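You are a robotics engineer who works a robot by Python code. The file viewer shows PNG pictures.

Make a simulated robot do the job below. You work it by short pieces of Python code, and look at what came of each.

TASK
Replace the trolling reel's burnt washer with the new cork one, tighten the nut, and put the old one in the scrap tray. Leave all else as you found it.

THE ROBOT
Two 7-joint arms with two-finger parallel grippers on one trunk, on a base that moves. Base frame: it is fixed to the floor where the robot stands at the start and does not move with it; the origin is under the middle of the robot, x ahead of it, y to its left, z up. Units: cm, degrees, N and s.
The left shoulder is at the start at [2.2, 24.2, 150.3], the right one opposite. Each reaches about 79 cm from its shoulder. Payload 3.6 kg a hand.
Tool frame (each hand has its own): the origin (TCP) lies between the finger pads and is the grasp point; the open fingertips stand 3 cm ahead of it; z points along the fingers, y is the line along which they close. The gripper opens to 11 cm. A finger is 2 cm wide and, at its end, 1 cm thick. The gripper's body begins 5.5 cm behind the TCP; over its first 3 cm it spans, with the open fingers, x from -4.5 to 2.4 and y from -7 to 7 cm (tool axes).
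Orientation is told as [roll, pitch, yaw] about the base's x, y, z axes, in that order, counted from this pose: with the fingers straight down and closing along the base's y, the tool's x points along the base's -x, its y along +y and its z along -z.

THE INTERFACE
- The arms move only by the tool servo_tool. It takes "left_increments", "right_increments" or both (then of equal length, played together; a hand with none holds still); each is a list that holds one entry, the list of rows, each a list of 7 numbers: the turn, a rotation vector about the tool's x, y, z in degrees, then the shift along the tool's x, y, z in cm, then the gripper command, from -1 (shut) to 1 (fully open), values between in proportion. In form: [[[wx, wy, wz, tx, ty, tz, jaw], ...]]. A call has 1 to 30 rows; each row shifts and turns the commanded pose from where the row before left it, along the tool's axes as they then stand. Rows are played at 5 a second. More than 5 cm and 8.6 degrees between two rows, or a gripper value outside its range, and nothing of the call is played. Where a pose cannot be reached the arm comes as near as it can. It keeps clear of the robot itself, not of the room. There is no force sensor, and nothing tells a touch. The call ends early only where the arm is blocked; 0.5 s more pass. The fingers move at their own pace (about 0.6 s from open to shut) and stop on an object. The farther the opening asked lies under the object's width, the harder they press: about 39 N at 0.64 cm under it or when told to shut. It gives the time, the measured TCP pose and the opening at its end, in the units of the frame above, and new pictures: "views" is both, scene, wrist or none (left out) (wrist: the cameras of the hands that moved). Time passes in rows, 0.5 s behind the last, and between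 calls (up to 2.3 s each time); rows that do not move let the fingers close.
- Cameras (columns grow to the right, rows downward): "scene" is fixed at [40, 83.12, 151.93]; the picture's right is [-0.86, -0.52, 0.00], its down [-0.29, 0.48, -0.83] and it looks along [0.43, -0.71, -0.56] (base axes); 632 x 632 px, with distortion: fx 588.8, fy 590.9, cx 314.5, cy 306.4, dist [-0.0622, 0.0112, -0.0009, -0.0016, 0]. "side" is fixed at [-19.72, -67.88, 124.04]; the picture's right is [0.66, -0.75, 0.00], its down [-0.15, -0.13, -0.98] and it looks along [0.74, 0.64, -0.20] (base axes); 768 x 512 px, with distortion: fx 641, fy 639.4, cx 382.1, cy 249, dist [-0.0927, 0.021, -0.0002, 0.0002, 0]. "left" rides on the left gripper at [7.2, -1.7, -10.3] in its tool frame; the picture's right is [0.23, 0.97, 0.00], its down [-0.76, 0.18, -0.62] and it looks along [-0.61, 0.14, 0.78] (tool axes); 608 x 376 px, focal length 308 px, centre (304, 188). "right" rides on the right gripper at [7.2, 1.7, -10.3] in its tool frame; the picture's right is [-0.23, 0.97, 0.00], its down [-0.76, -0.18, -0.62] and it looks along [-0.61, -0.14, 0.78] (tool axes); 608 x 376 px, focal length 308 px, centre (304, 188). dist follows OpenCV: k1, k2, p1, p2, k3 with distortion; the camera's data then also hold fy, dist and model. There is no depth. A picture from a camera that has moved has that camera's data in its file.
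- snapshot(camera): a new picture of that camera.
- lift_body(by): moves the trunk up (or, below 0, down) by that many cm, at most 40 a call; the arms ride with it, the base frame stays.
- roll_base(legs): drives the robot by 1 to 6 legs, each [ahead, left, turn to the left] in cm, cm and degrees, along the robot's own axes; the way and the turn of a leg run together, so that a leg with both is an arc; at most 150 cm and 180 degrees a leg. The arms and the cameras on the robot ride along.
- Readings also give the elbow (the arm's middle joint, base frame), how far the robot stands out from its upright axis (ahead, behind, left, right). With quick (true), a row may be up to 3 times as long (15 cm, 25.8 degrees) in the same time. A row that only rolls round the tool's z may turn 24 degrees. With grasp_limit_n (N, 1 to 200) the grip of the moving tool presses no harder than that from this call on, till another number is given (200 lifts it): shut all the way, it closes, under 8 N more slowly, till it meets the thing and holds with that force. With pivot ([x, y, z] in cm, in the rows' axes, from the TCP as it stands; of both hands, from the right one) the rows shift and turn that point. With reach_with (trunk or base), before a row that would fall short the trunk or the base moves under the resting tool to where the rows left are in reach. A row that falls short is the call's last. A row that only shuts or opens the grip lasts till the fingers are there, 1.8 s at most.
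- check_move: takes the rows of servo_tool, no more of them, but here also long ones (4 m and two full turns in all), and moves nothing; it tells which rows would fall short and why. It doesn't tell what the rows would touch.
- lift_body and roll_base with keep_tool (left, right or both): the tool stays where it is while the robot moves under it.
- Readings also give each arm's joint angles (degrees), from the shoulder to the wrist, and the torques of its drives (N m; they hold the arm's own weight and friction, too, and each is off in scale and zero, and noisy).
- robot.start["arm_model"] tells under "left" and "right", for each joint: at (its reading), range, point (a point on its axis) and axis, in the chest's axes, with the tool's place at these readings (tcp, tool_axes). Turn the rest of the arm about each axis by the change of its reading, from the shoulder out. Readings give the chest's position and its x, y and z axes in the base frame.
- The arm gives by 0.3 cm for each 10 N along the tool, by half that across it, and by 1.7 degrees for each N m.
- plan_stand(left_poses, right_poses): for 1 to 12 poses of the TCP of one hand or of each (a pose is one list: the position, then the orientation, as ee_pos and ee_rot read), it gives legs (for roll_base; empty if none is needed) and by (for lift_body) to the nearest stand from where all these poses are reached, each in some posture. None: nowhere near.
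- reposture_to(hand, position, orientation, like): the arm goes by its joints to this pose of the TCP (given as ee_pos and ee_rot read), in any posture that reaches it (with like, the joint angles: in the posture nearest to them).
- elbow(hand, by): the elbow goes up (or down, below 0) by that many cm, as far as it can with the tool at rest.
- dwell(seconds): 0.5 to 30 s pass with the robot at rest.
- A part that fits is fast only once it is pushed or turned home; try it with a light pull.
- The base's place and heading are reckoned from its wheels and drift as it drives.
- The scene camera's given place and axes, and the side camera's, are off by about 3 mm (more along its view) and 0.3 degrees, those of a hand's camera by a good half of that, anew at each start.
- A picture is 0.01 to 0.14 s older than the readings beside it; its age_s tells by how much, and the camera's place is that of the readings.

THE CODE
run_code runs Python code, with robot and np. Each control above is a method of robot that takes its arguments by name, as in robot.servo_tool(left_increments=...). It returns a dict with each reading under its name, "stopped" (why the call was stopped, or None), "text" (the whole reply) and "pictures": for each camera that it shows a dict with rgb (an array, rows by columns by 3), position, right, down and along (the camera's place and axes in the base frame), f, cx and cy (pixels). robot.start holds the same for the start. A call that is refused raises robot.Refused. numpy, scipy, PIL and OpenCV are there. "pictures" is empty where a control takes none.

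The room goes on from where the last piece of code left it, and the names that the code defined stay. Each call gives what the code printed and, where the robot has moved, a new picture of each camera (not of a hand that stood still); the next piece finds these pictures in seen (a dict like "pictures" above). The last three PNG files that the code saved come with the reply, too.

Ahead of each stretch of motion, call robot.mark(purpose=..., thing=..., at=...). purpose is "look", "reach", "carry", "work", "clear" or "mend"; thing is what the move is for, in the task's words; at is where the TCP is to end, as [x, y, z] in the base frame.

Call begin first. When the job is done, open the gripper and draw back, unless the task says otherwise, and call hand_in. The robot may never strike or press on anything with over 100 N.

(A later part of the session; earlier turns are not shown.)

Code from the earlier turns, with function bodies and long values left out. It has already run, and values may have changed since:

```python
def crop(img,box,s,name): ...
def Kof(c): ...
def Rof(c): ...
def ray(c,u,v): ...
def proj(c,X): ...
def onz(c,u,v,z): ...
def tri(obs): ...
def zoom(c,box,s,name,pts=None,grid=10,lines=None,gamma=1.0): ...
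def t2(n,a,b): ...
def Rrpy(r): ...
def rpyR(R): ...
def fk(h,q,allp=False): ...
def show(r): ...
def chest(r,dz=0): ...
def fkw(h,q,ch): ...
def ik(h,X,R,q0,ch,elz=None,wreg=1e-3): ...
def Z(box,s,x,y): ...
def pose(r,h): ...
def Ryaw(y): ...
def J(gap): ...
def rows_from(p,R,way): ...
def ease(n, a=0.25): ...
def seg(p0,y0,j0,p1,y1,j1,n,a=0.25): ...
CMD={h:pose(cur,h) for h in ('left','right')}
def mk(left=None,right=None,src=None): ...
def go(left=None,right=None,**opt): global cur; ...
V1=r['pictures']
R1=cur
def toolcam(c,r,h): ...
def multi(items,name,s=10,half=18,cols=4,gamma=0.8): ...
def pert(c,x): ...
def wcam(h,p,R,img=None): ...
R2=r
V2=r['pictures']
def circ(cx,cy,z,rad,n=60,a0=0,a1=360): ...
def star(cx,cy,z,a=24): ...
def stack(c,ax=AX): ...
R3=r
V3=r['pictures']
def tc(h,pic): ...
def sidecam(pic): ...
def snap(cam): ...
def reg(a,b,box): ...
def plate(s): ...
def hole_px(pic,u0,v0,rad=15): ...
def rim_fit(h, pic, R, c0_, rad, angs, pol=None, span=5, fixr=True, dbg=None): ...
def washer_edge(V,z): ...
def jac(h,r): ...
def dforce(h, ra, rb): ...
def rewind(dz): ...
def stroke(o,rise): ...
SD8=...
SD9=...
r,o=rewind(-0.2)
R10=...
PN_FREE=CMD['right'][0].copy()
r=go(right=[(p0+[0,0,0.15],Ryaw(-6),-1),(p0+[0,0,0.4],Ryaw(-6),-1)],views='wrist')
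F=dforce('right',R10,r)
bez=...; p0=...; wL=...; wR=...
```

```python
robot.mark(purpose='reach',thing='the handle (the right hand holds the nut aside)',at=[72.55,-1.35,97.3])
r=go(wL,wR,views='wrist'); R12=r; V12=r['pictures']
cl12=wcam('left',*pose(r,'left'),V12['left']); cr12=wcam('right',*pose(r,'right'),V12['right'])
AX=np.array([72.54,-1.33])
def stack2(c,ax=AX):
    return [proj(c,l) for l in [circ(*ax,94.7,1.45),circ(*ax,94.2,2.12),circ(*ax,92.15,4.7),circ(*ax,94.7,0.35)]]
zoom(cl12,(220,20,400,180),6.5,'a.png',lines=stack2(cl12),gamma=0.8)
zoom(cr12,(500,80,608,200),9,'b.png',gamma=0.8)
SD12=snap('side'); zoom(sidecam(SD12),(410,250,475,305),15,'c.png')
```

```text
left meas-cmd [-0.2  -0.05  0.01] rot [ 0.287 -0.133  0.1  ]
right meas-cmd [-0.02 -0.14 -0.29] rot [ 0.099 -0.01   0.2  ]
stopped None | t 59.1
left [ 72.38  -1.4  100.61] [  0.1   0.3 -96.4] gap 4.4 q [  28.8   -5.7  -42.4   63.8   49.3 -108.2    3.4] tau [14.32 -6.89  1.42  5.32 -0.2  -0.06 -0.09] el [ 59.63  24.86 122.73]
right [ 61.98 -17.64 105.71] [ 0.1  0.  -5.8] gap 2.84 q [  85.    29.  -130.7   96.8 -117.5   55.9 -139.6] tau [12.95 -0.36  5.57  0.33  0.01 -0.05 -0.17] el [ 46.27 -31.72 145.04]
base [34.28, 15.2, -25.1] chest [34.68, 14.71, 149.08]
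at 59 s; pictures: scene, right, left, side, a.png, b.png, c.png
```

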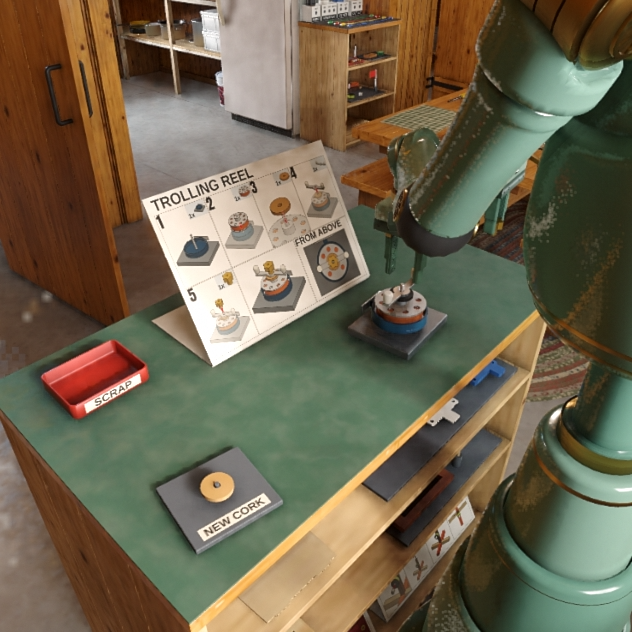

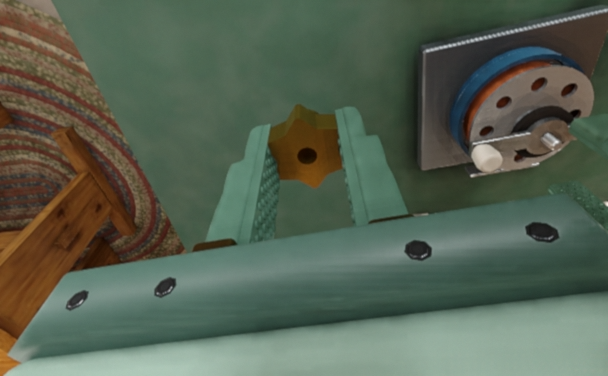

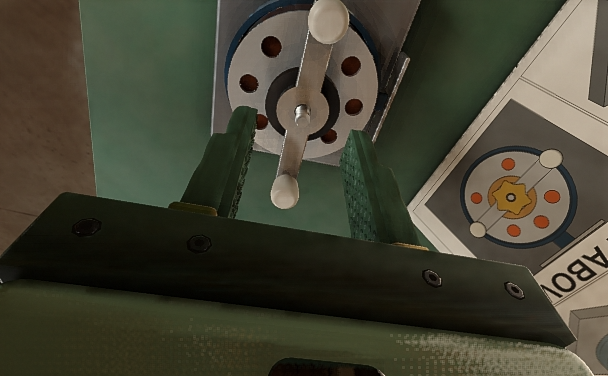

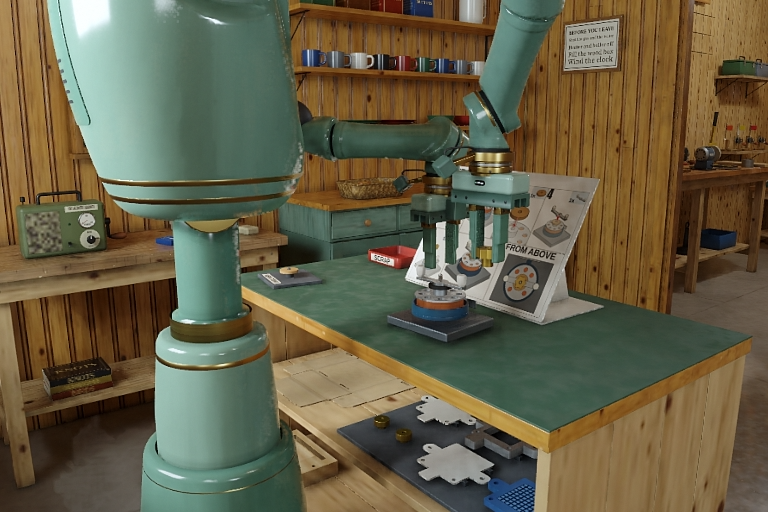

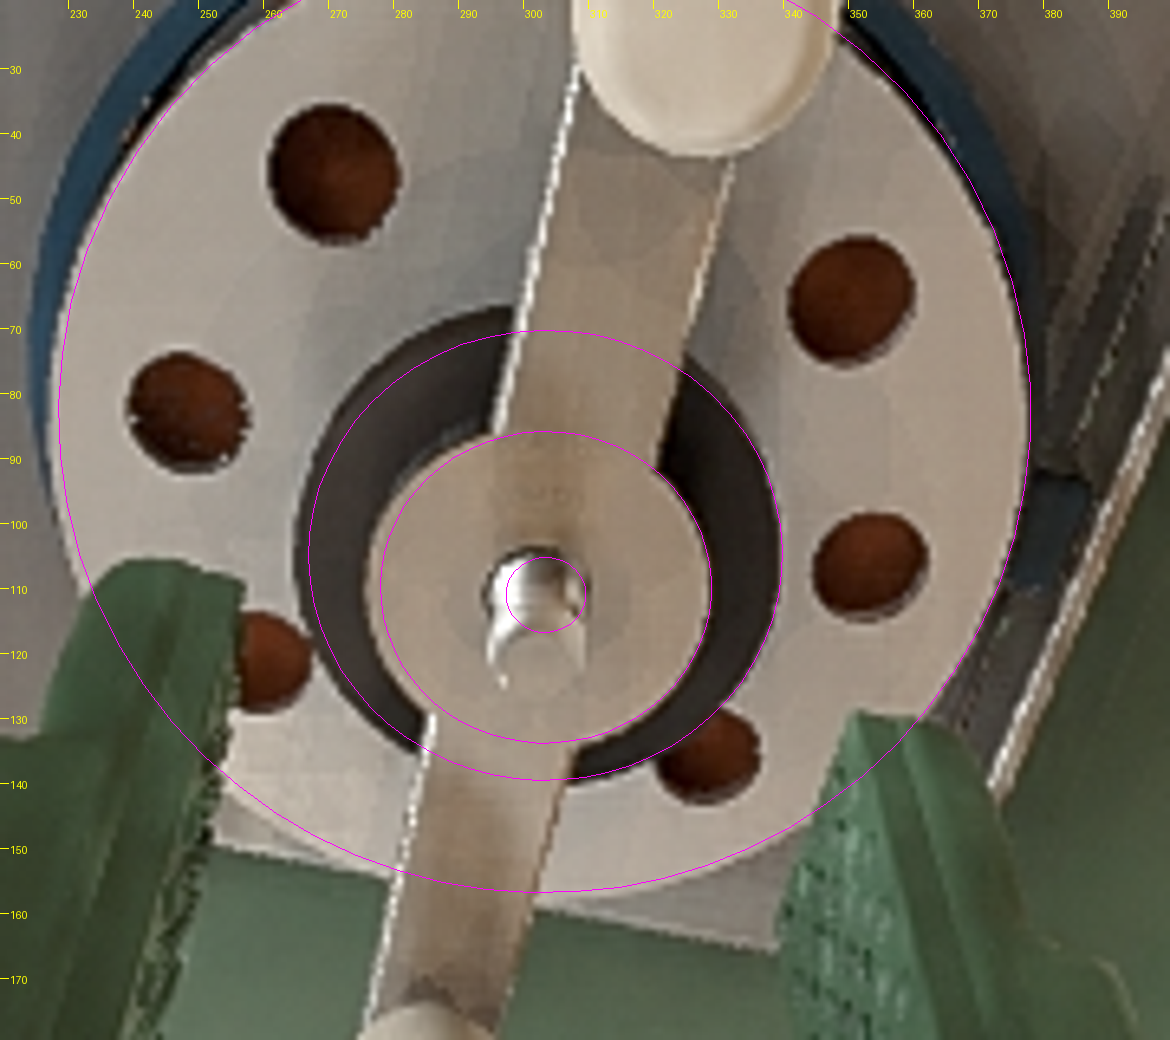

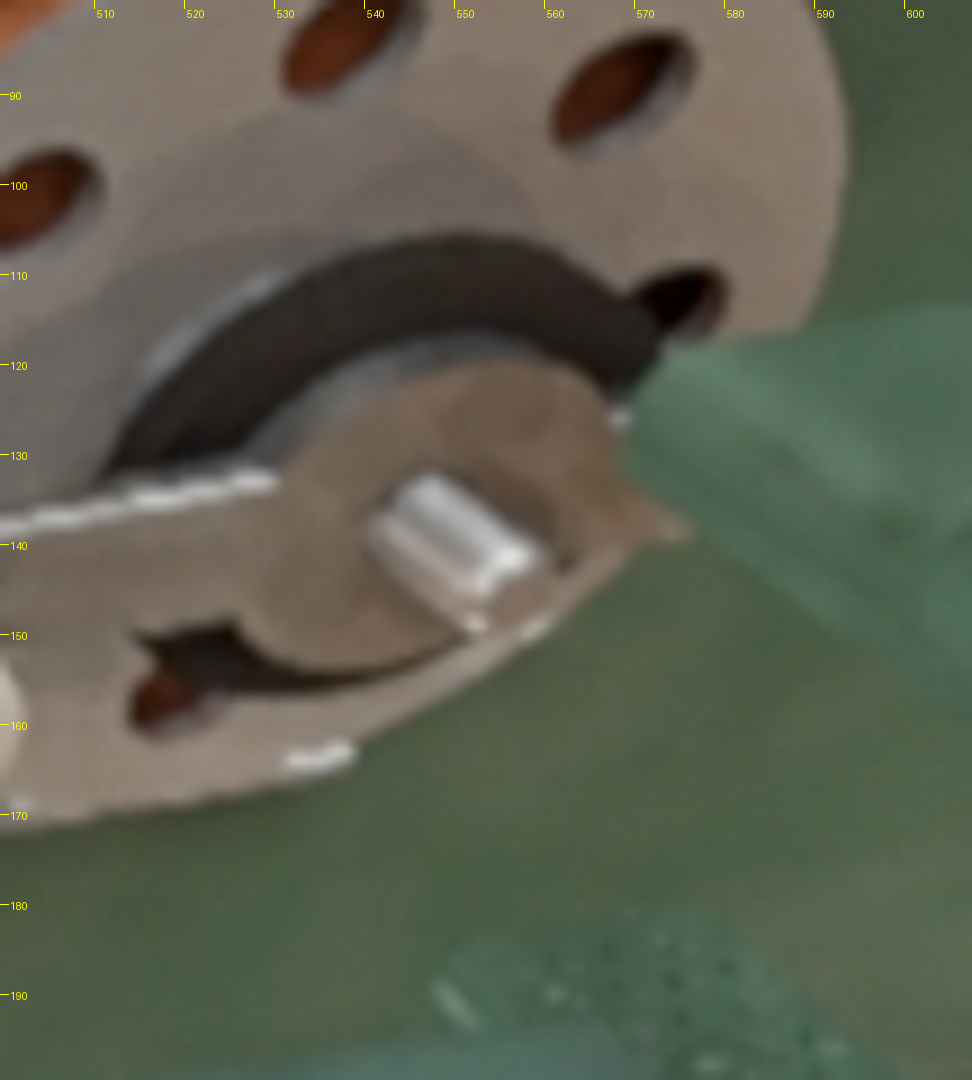

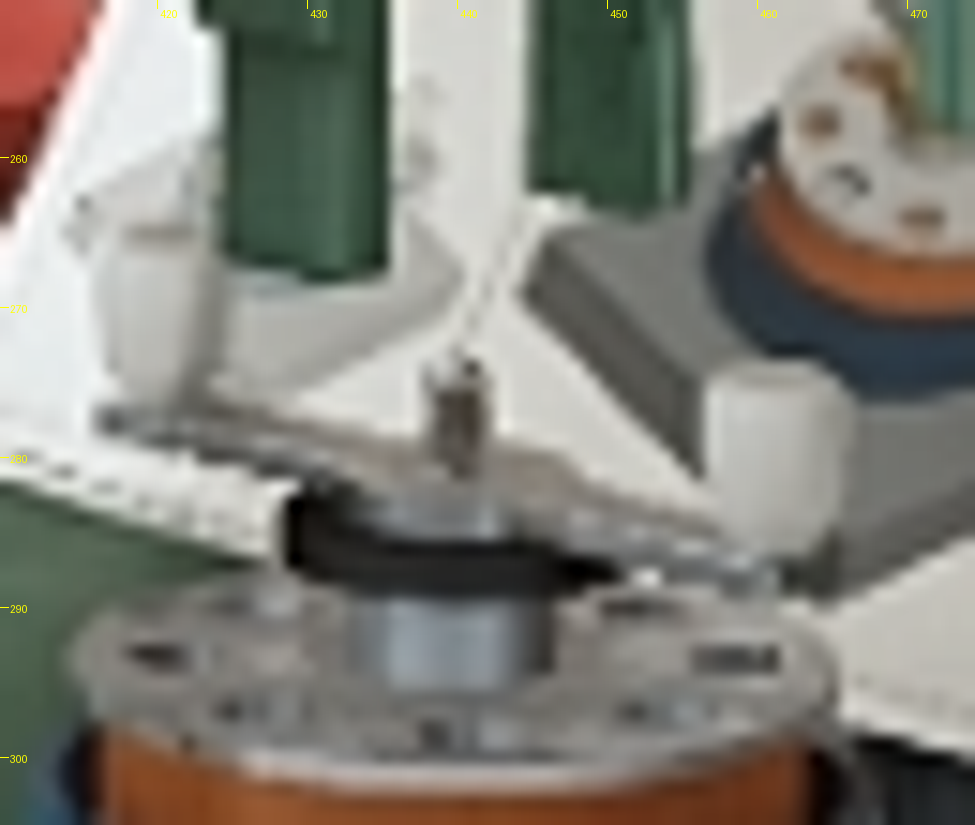

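```python
tl12=tc('left',V12['left']); pL12,RL12=pose(R12,'left')
cH,rH,eH,E1=rim_fit('left',V12['left'],None,[0,0.1,5.91],1.5,np.r_[40:141:5,220:321:5],pol=-1,fixr=False,span=3); print('hub',cH,rH,eH)
cW,rW,eW,E2=rim_fit('left',V12['left'],None,[0,0.1,6.41],2.15,np.r_[100:155:5,205:260:5],pol=1,fixr=False,span=3); print('washer top',cW,rW,eW)
cS,rS,eS,E3=rim_fit('left',V12['left'],None,[0,0.1,8.46],4.7,np.r_[25:115:4,150:168:3,195:215:4,260:330:4],pol=-1,fixr=False,span=3); print('spool',cS,rS,eS)
zoom(tl12,(220,0,400,180),6.0,'a.png',pts=np.r_[E1,E2,E3],gamma=0.8)
# same spool rim from the right hand's earlier views
for nm,V,R_ in (('1',V1,R1),('2',V2,R2),('3',V3,R3)):
    p,R=pose(R_,'right'); c=R.T@(np.array([72.5,-1.33,92.15])-p)
    cc,rr,e,_=rim_fit('right',V['right'],None,c,4.7,np.r_[0:360:4],pol=-1,fixr=False,span=3); print(nm,p+R@cc,rr,e)
# stereo of shaft top and bar corners
print('shaft top',tri([(cl12,*Z((220,20),6.5,540,655)),(cr12,*Z((500,80),9,516,598))]))
print('corner',tri([(cl12,*Z((220,20),6.5,433,713)),(cr12,*Z((500,80),9,276,482))]))
print('corner2',tri([(cl12,*Z((220,20),6.5,573,748)),(cr12,*Z((500,80),9,240,622))]))
s12=sidecam(SD12)
tipL=[np.array([pL12+RL12@[sx,sy*(2.3+t),3] for sx,t in ((1,0),(-1,0),(-1,1),(1,1),(1,0))]) for sy in (1,-1)]
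zoom(s12,(410,250,475,305),17,'b.png',lines=[proj(s12,l) for l in tipL]+stack2(s12)+[proj(s12,circ(*AX,94.2,1.5)),proj(s12,circ(*AX,93.6,2.15)),proj(s12,circ(*AX,96,.4))])
```

```text
hub [0.018 0.077 5.91 ] 1.505659213725467 0.1129911160251254
washer top [0.007 0.076 6.41 ] 2.1750252575537674 0.10257899341024625
spool [-0.049  0.083  8.46 ] 4.740240332553961 0.25864052680861205
1 [72.434 -1.392 92.15 ] 4.73929036284637 0.33242682973481097
2 [72.508 -1.242 92.15 ] 4.77537853779145 0.30308107910203264
3 [72.59 -1.34 92.15] 4.7306298734489705 0.3607774613389776
shaft top (array([72.481, -1.332, 95.869]), [array([-0.11, -0.11]), array([-0.05,  0.1 ])])
corner (array([71.629, -2.6  , 94.633]), [array([-0.28, -0.27]), array([-0.15,  0.28])])
corner2 (array([72.96 , -2.787, 94.711]), [array([0.02, 0.02]), array([ 0.01, -0.02])])
at 59 s; pictures: a.png, b.png
```

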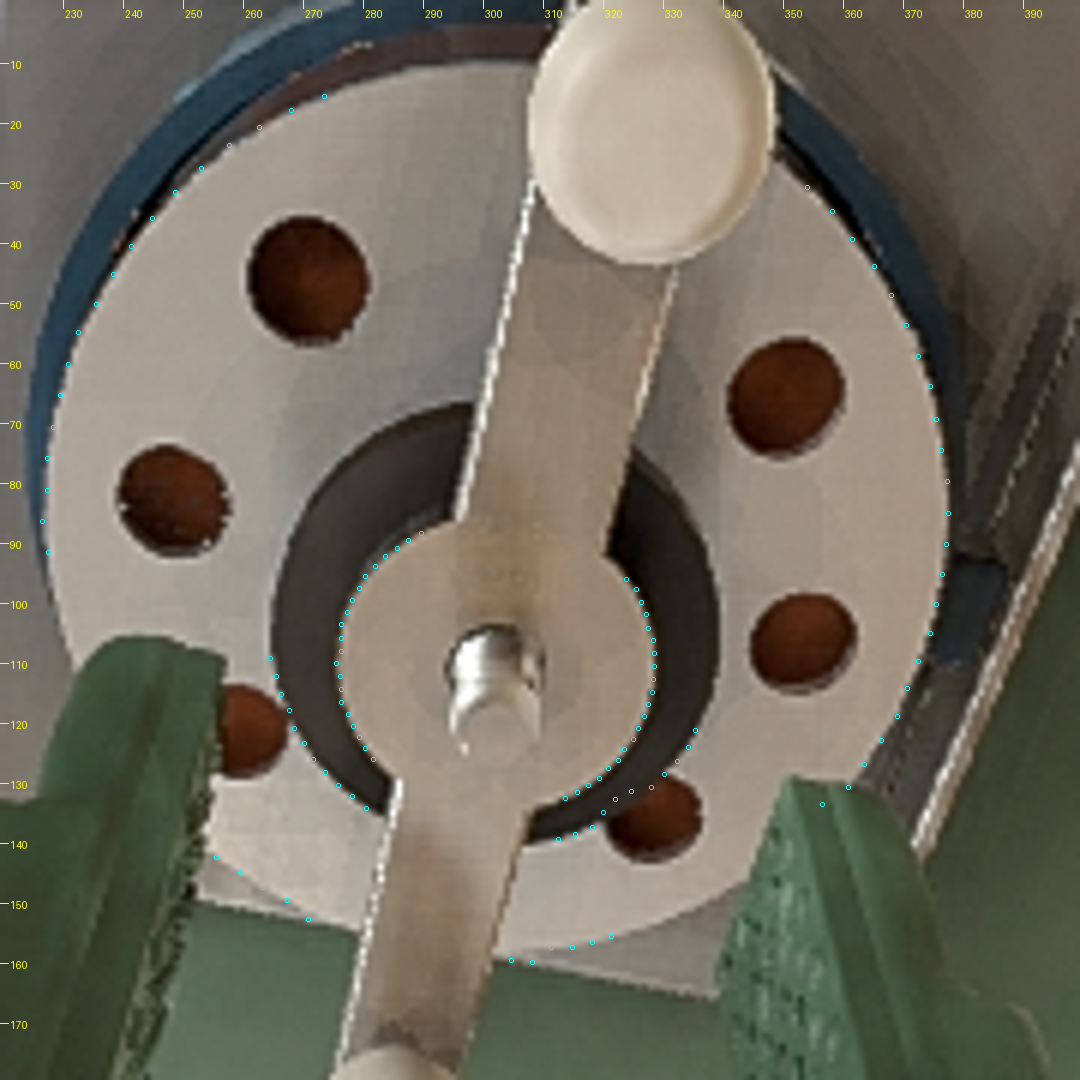

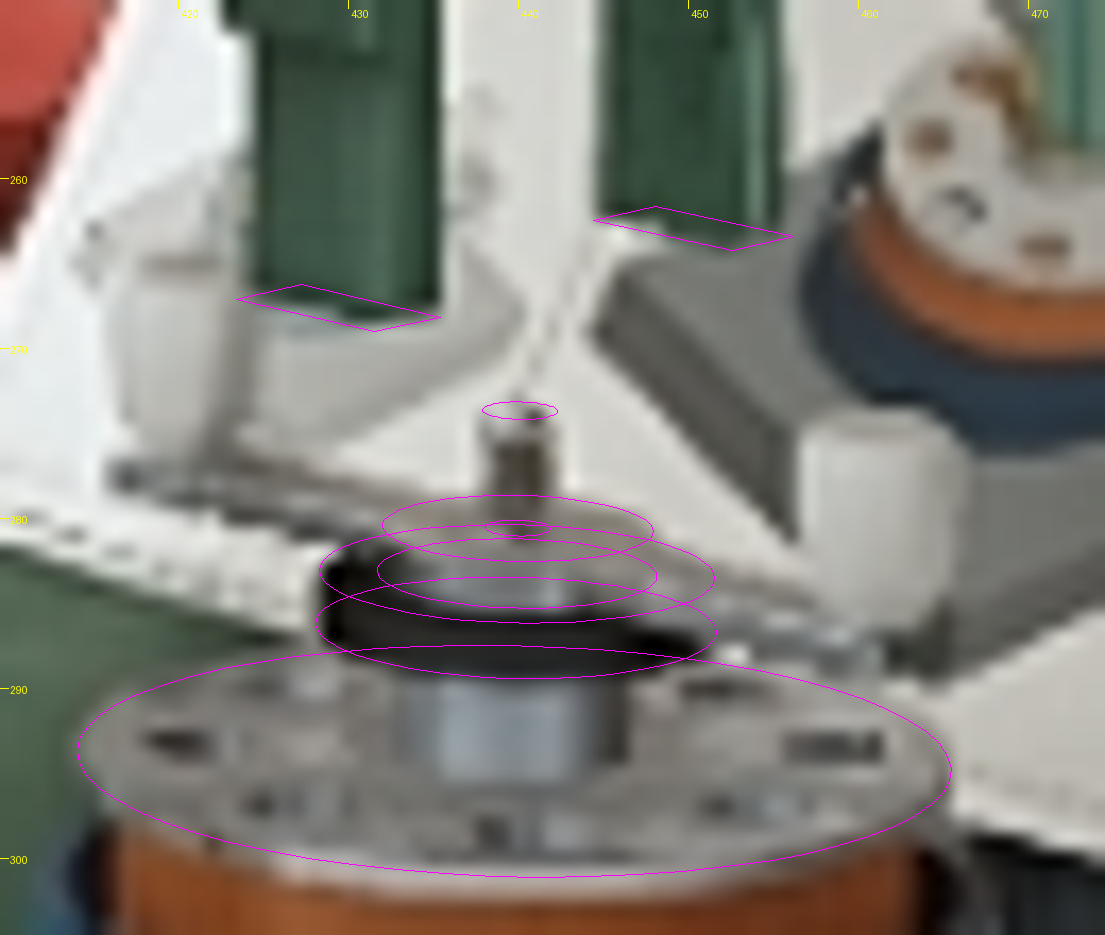

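```python
YL=-96.5
p0=CMD['left'][0]; d=RL12@np.array([0.02,0.077,0]); p1=p0+[d[0],d[1],-3.3]
r=go(left=seg(p0,YL,J(4.4),p1,YL,J(3.8),5,a=0.3),views='wrist'); R13=r; V13=r['pictures']
tl13=tc('left',V13['left']); 
cH,rH,eH,E1=rim_fit('left',V13['left'],None,[0,0,2.6],1.505,np.r_[40:70:4,110:141:4,220:250:4,290:321:4],pol=-1,fixr=False,span=3); print('hub',cH,rH,eH)
zoom(tl13,(230,60,390,200),7,'a.png',pts=E1,gamma=0.8)
SD13=snap('side'); s13=sidecam(SD13)
def tiplines(r,h='left'):
    p,R=pose(r,h); g=r[h+'_finger_gap']/2+.1
    return [np.array([p+R@[sx,sy*(g+t),3] for sx,t in ((1,0),(-1,0),(-1,1),(1,1),(1,0))]) for sy in (1,-1)]
zoom(s13,(410,255,475,305),17,'b.png',lines=[proj(s13,l) for l in tiplines(r)])
RR13=snap('right'); zoom(RR13,(500,80,608,200),9,'c.png',gamma=0.8)
```

```text
left meas-cmd [0.041 0.069 0.02 ] rot [-0.022 -0.199  0.1  ]
stopped None | t 60.7
left [72.7  -1.27 97.32] [  0.2   0.  -96.4] gap 3.8 q [ 30.1  -6.2 -44.7  55.1  46.1 -97.5  -1.7] tau [13.2  -5.88  1.55  5.64 -0.13 -0.03 -0.06] el [ 59.87  23.86 123.42]
right [ 61.99 -17.63 105.71] [ 0.1  0.  -5.8] gap 2.84 q [  85.    29.  -130.7   96.8 -117.5   55.9 -139.6] tau [13.1  -0.72  5.28  0.41  0.11 -0.05 -0.1 ] el [ 46.27 -31.72 145.04]
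base [34.28, 15.2, -25.1] chest [34.7, 14.73, 149.08]
hub [-0.031 -0.139  2.6  ] 1.505624970504307 0.10341020855400501
at 61 s; pictures: scene, left, side, a.png, b.png, c.png
```

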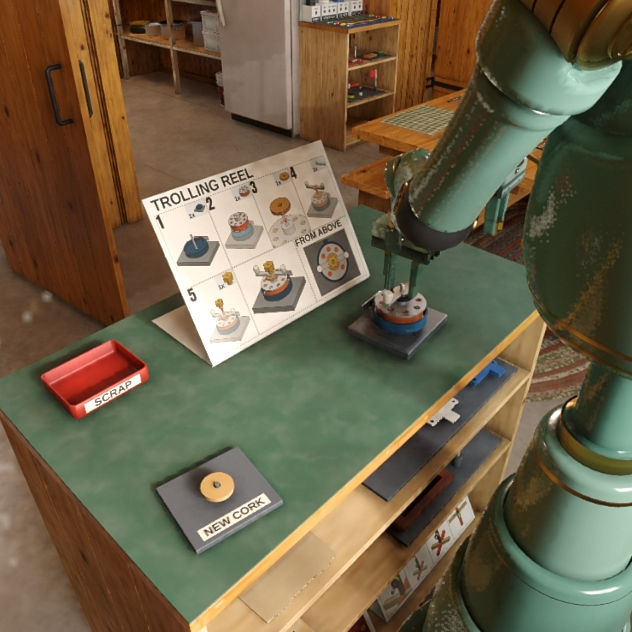

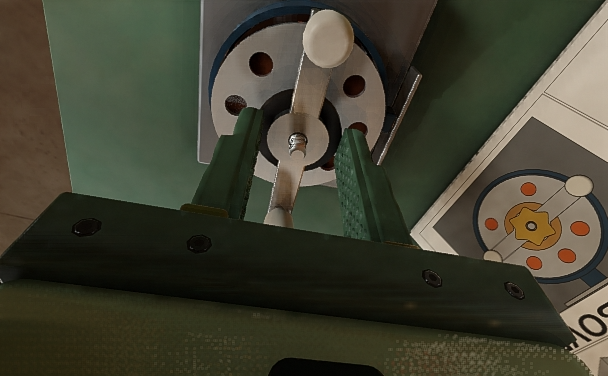

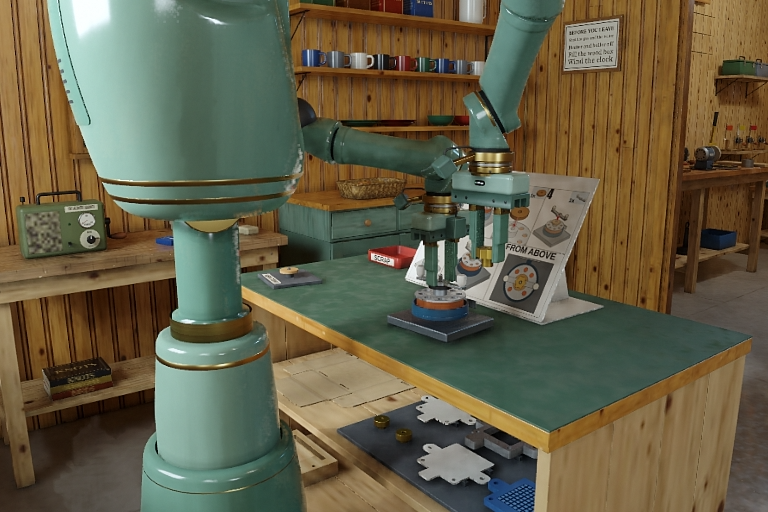

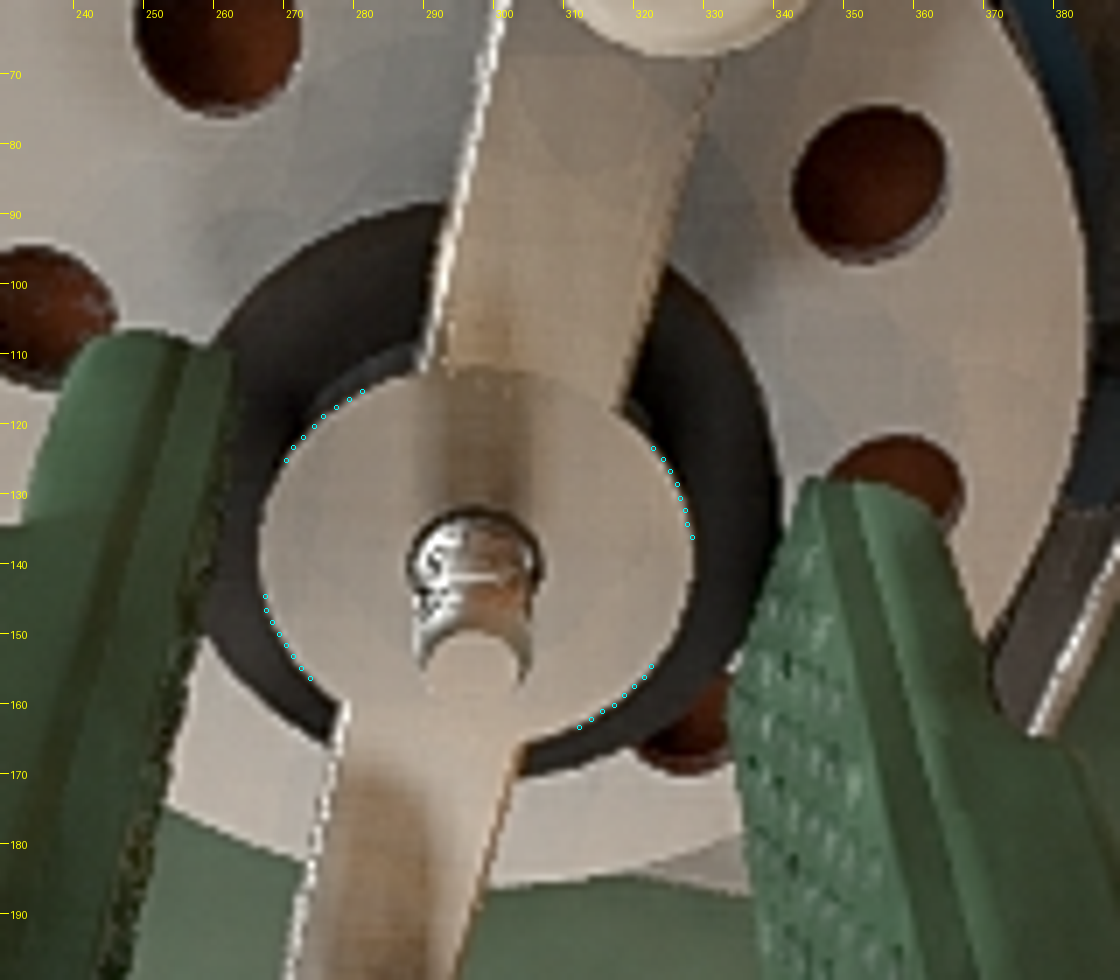

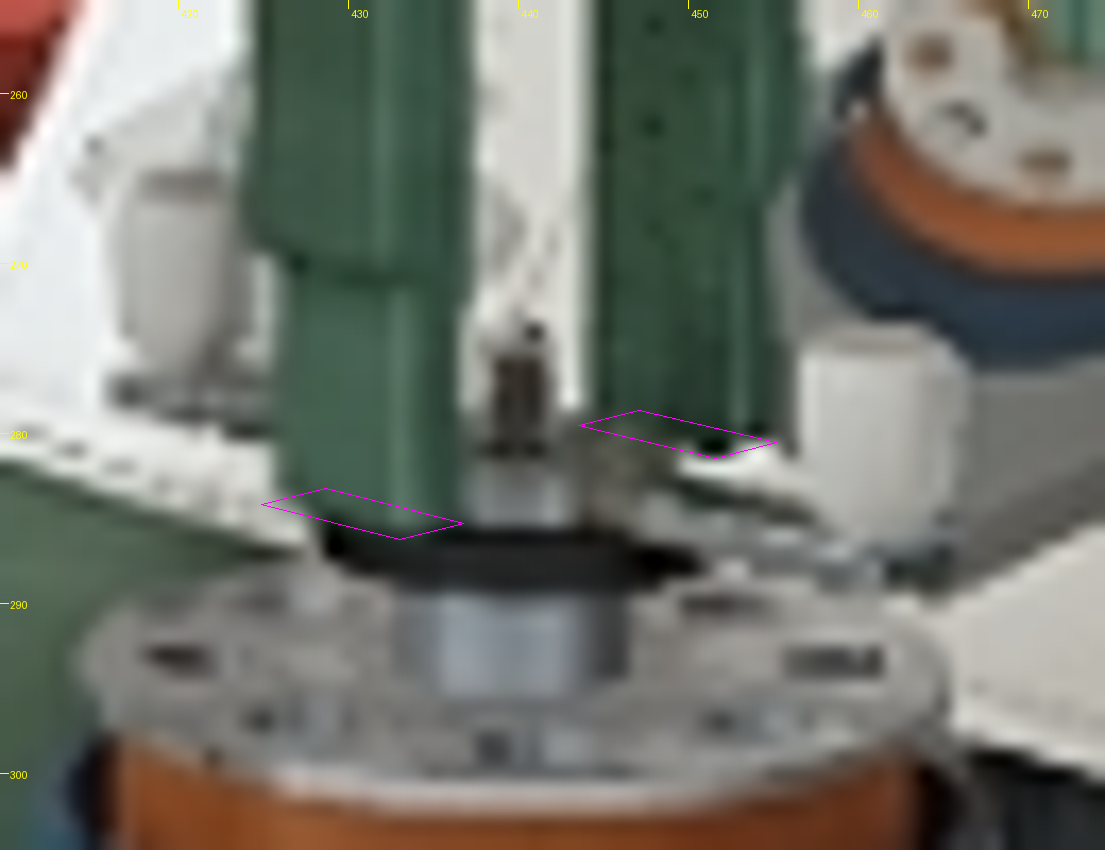

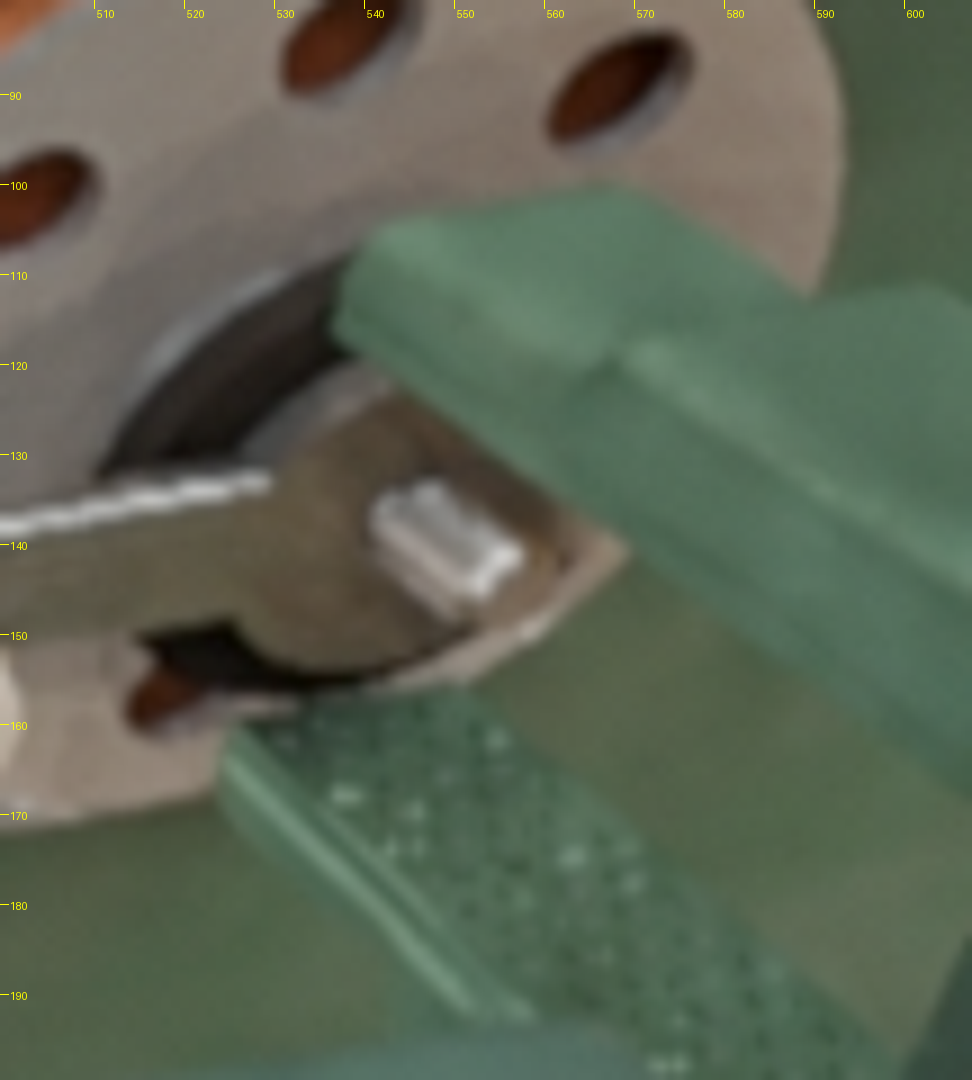

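```python
p0=CMD['left'][0]; d=Ryaw(YL)@np.array([-0.02,-0.13,0]); p1=p0+d
r=go(left=[(p1,Ryaw(YL),J(3.5)),(p1,Ryaw(YL),-1),(p1,Ryaw(YL),-1),(p1,Ryaw(YL),-1)],views='wrist',grasp_limit_n=25); R14=r; V14=r['pictures']
PH_SEAT=p1.copy(); print('seat cmd',PH_SEAT)
HA=np.r_[36:56:3,126:146:3,216:236:3,300:326:3]
def hubfit(pic,c0=(0,0,2.6)): return rim_fit('left',pic,None,c0,1.505,HA,pol=-1,fixr=False,span=3)
print('hub',hubfit(V14['left'])[:3]); print('F',dforce('left',R13,R14))
zoom(V14['left'],(230,60,390,200),7,'a.png',gamma=0.8)
if 2.6<r['left_finger_gap']<3.2:
    robot.mark(purpose='carry',thing='the handle (off the shaft, onto the bench)',at=[72,17,89.7])
    r=go(left=[(p1+[0,0,z],Ryaw(YL),-1) for z in (0.2,0.6,1.2,1.8,2.4,2.8)],views='wrist'); R15=r; V15=r['pictures']
    zoom(V15['left'],(230,60,390,200),7,'b.png',gamma=0.8)
    SD15=snap('side'); zoom(sidecam(SD15),(410,245,475,305),15,'c.png'); plate(SD15)
```

```text
left meas-cmd [-0.097 -0.026 -0.08 ] rot [ 0.088 -0.111  0.1  ]
stopped None | t 61.8
left [72.43 -1.37 97.22] [  0.1   0.1 -96.4] gap 2.91 q [ 30.   -6.3 -44.7  55.2  46.  -97.7  -1.5] tau [13.82 -6.95  1.8   5.33 -0.08 -0.1  -0.09] el [ 59.9   24.04 123.36]
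right [ 62.   -17.64 105.7 ] [ 0.1  0.  -5.8] gap 2.84 q [  85.    29.  -130.7   96.8 -117.5   55.9 -139.6] tau [12.97 -0.78  5.6   0.38  0.07 -0.01 -0.11] el [ 46.27 -31.72 145.04]
base [34.28, 15.2, -25.1] chest [34.71, 14.7, 149.07]
seat cmd [72.527 -1.344 97.3  ]
hub (array([-0.068,  0.002,  2.6  ]), np.float64(1.5138477811447073), np.float64(0.10215716918683612))
F [-0.564  0.295  1.632]
left meas-cmd [ 0.123  0.114 -0.04 ] rot [ 0.088 -0.111  0.1  ]
stopped None | t 63.3
left [ 72.65  -1.23 100.06] [  0.1   0.1 -96.4] gap 2.91 q [  28.8   -5.6  -42.4   62.8   48.6 -106.6    2.4] tau [14.34 -7.04  1.83  5.59 -0.09 -0.04 -0.08] el [ 59.54  24.29 123.07]
right [ 61.99 -17.63 105.71] [ 0.1  0.  -5.8] gap 2.84 q [  85.    29.  -130.7   96.8 -117.5   55.9 -139.6] tau [12.98 -0.9   5.47  0.36  0.03 -0.02 -0.1 ] el [ 46.27 -31.72 145.04]
base [34.28, 15.2, -25.1] chest [34.69, 14.72, 149.08]
plate shift px (array([0.588, 0.017], dtype=float32), 0.855) (array([0.35 , 0.083], dtype=float32), 0.98) (array([-0.042, -0.105], dtype=float32), 0.978) card (array([0.121, 0.042], dtype=float32), 0.885)
at 63 s; pictures: scene, left, side, a.png, b.png, c.png
```

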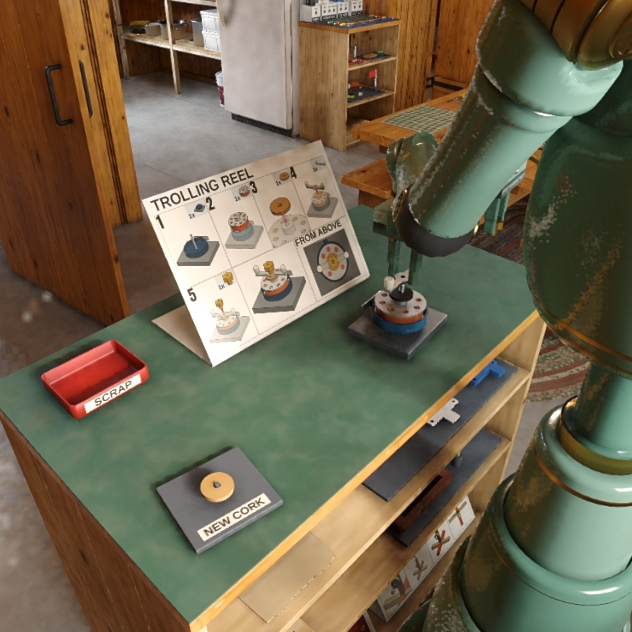

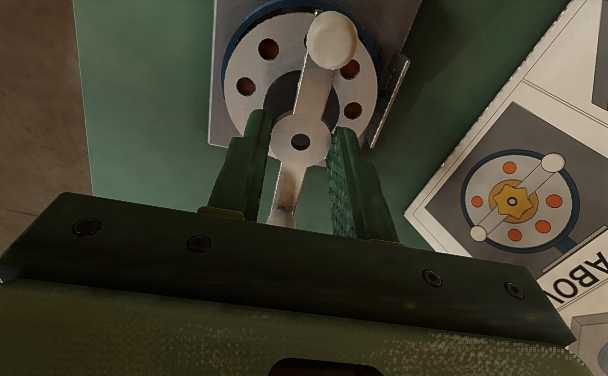

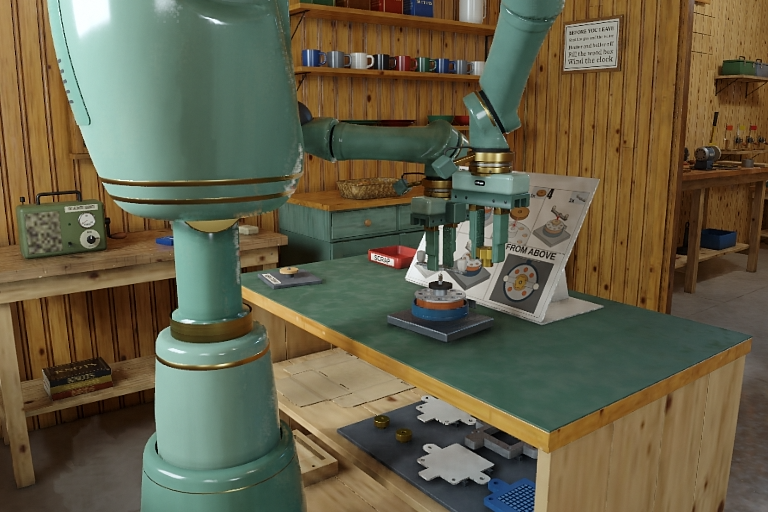

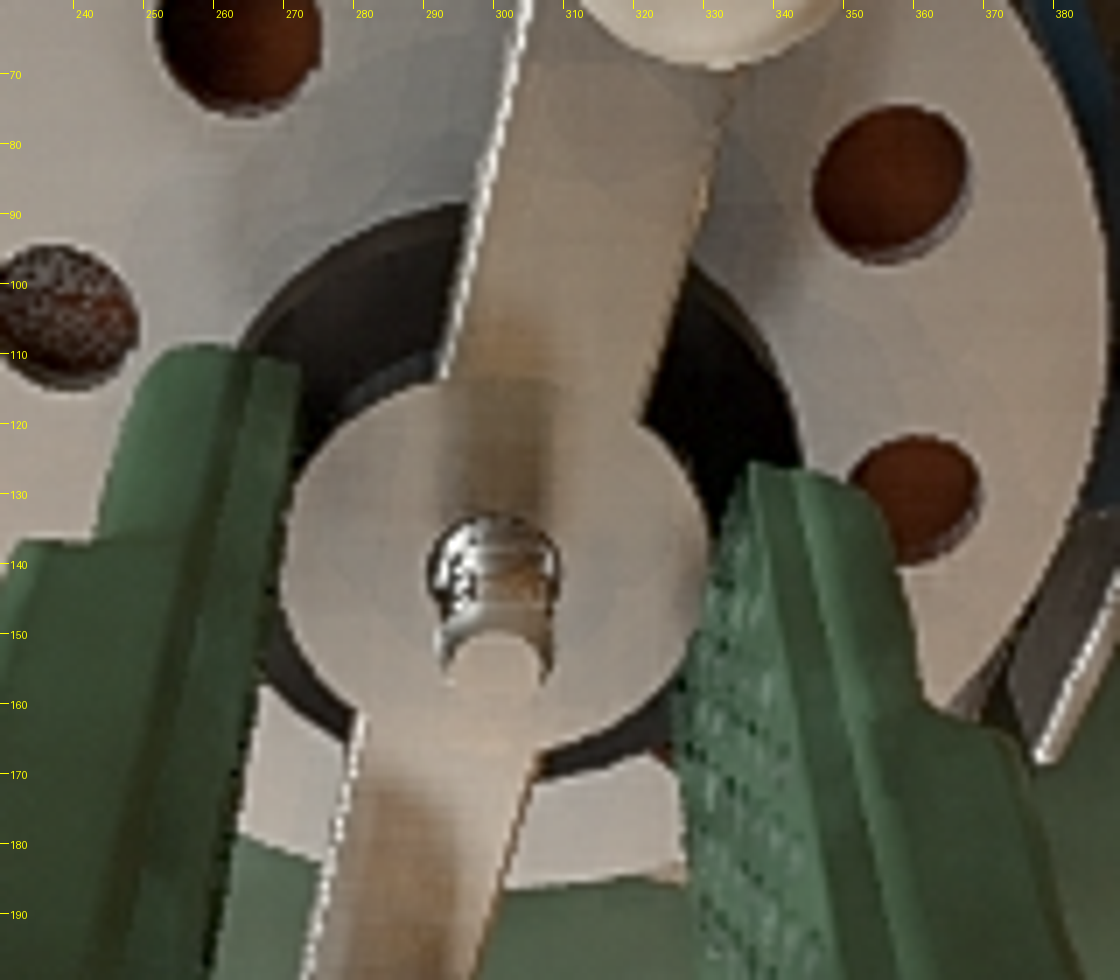

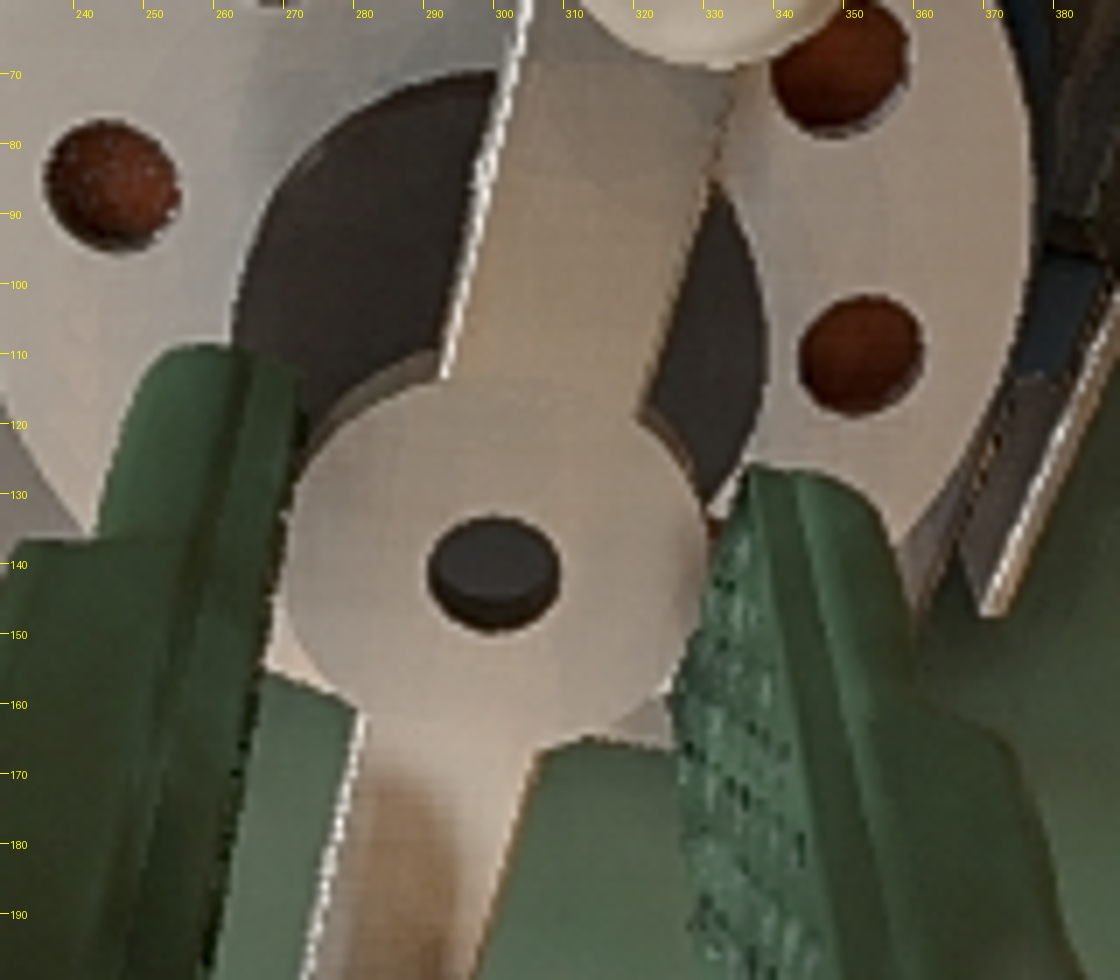

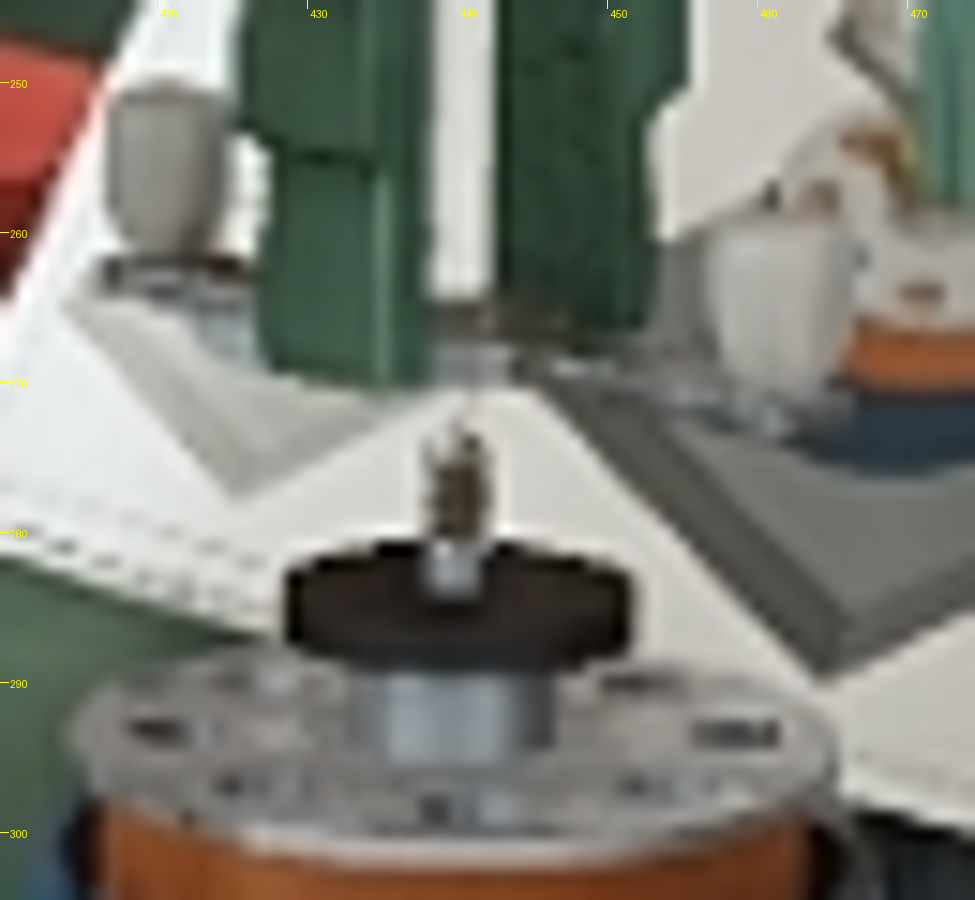

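```python
p0=CMD['left'][0]; HB=np.array([72.0,17.5])
pts=bez([p0,[72.4,10,100.6],[72,17.5,100],[*HB,90.8]],11,0.3)
print(np.round(pts,1))
w=[(p,Ryaw(YL),-1) for p in pts]; print(robot.check_move(**mk(w))['text'])
r=go(left=w+[w[-1]],views='wrist'); R16=r; V16=r['pictures']
cl16=wcam('left',*pose(r,'left'),V16['left'])
zoom(cl16,(160,0,460,240),4,'a.png',gamma=0.8)
SD16=snap('side'); zoom(sidecam(SD16),(320,240,430,320),10,'b.png')
SC16=snap('scene'); zoom(SC16,(270,330,400,440),8,'c.png')
```

```text
[[ 72.5  -0.9 100.1]
 [ 72.5   0.6 100.2]
 [ 72.5   2.9 100.2]
 [ 72.4   6.1 100.2]
 [ 72.3   9.2  99.9]
 [ 72.2  12.3  99.1]
 [ 72.1  15.   97.6]
 [ 72.   16.8  95. ]
 [ 72.   17.4  92.7]
 [ 72.   17.5  91.3]
 [ 72.   17.5  90.8]]
every row is in reach
left meas-cmd [-0.02  0.03 -0.15] rot [ 0.187 -0.122 -0.   ]
stopped None | t 66.0
left [71.98 17.53 90.65] [  0.1   0.2 -96.5] gap 2.91 q [  9.9  17.7 -38.7  78.1  46.9 -90.1 -12.4] tau [ 9.97 -0.69  2.79  5.3  -0.06 -0.1  -0.07] el [ 56.69  39.88 119.6 ]
right [ 62.   -17.63 105.71] [ 0.1  0.  -5.8] gap 2.84 q [  85.    29.  -130.7   96.8 -117.5   55.9 -139.6] tau [12.76 -0.81  5.47  0.35  0.04  0.   -0.11] el [ 46.27 -31.72 145.04]
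base [34.28, 15.2, -25.1] chest [34.7, 14.72, 149.08]
at 66 s; pictures: scene, left, side, a.png, b.png, c.png
```

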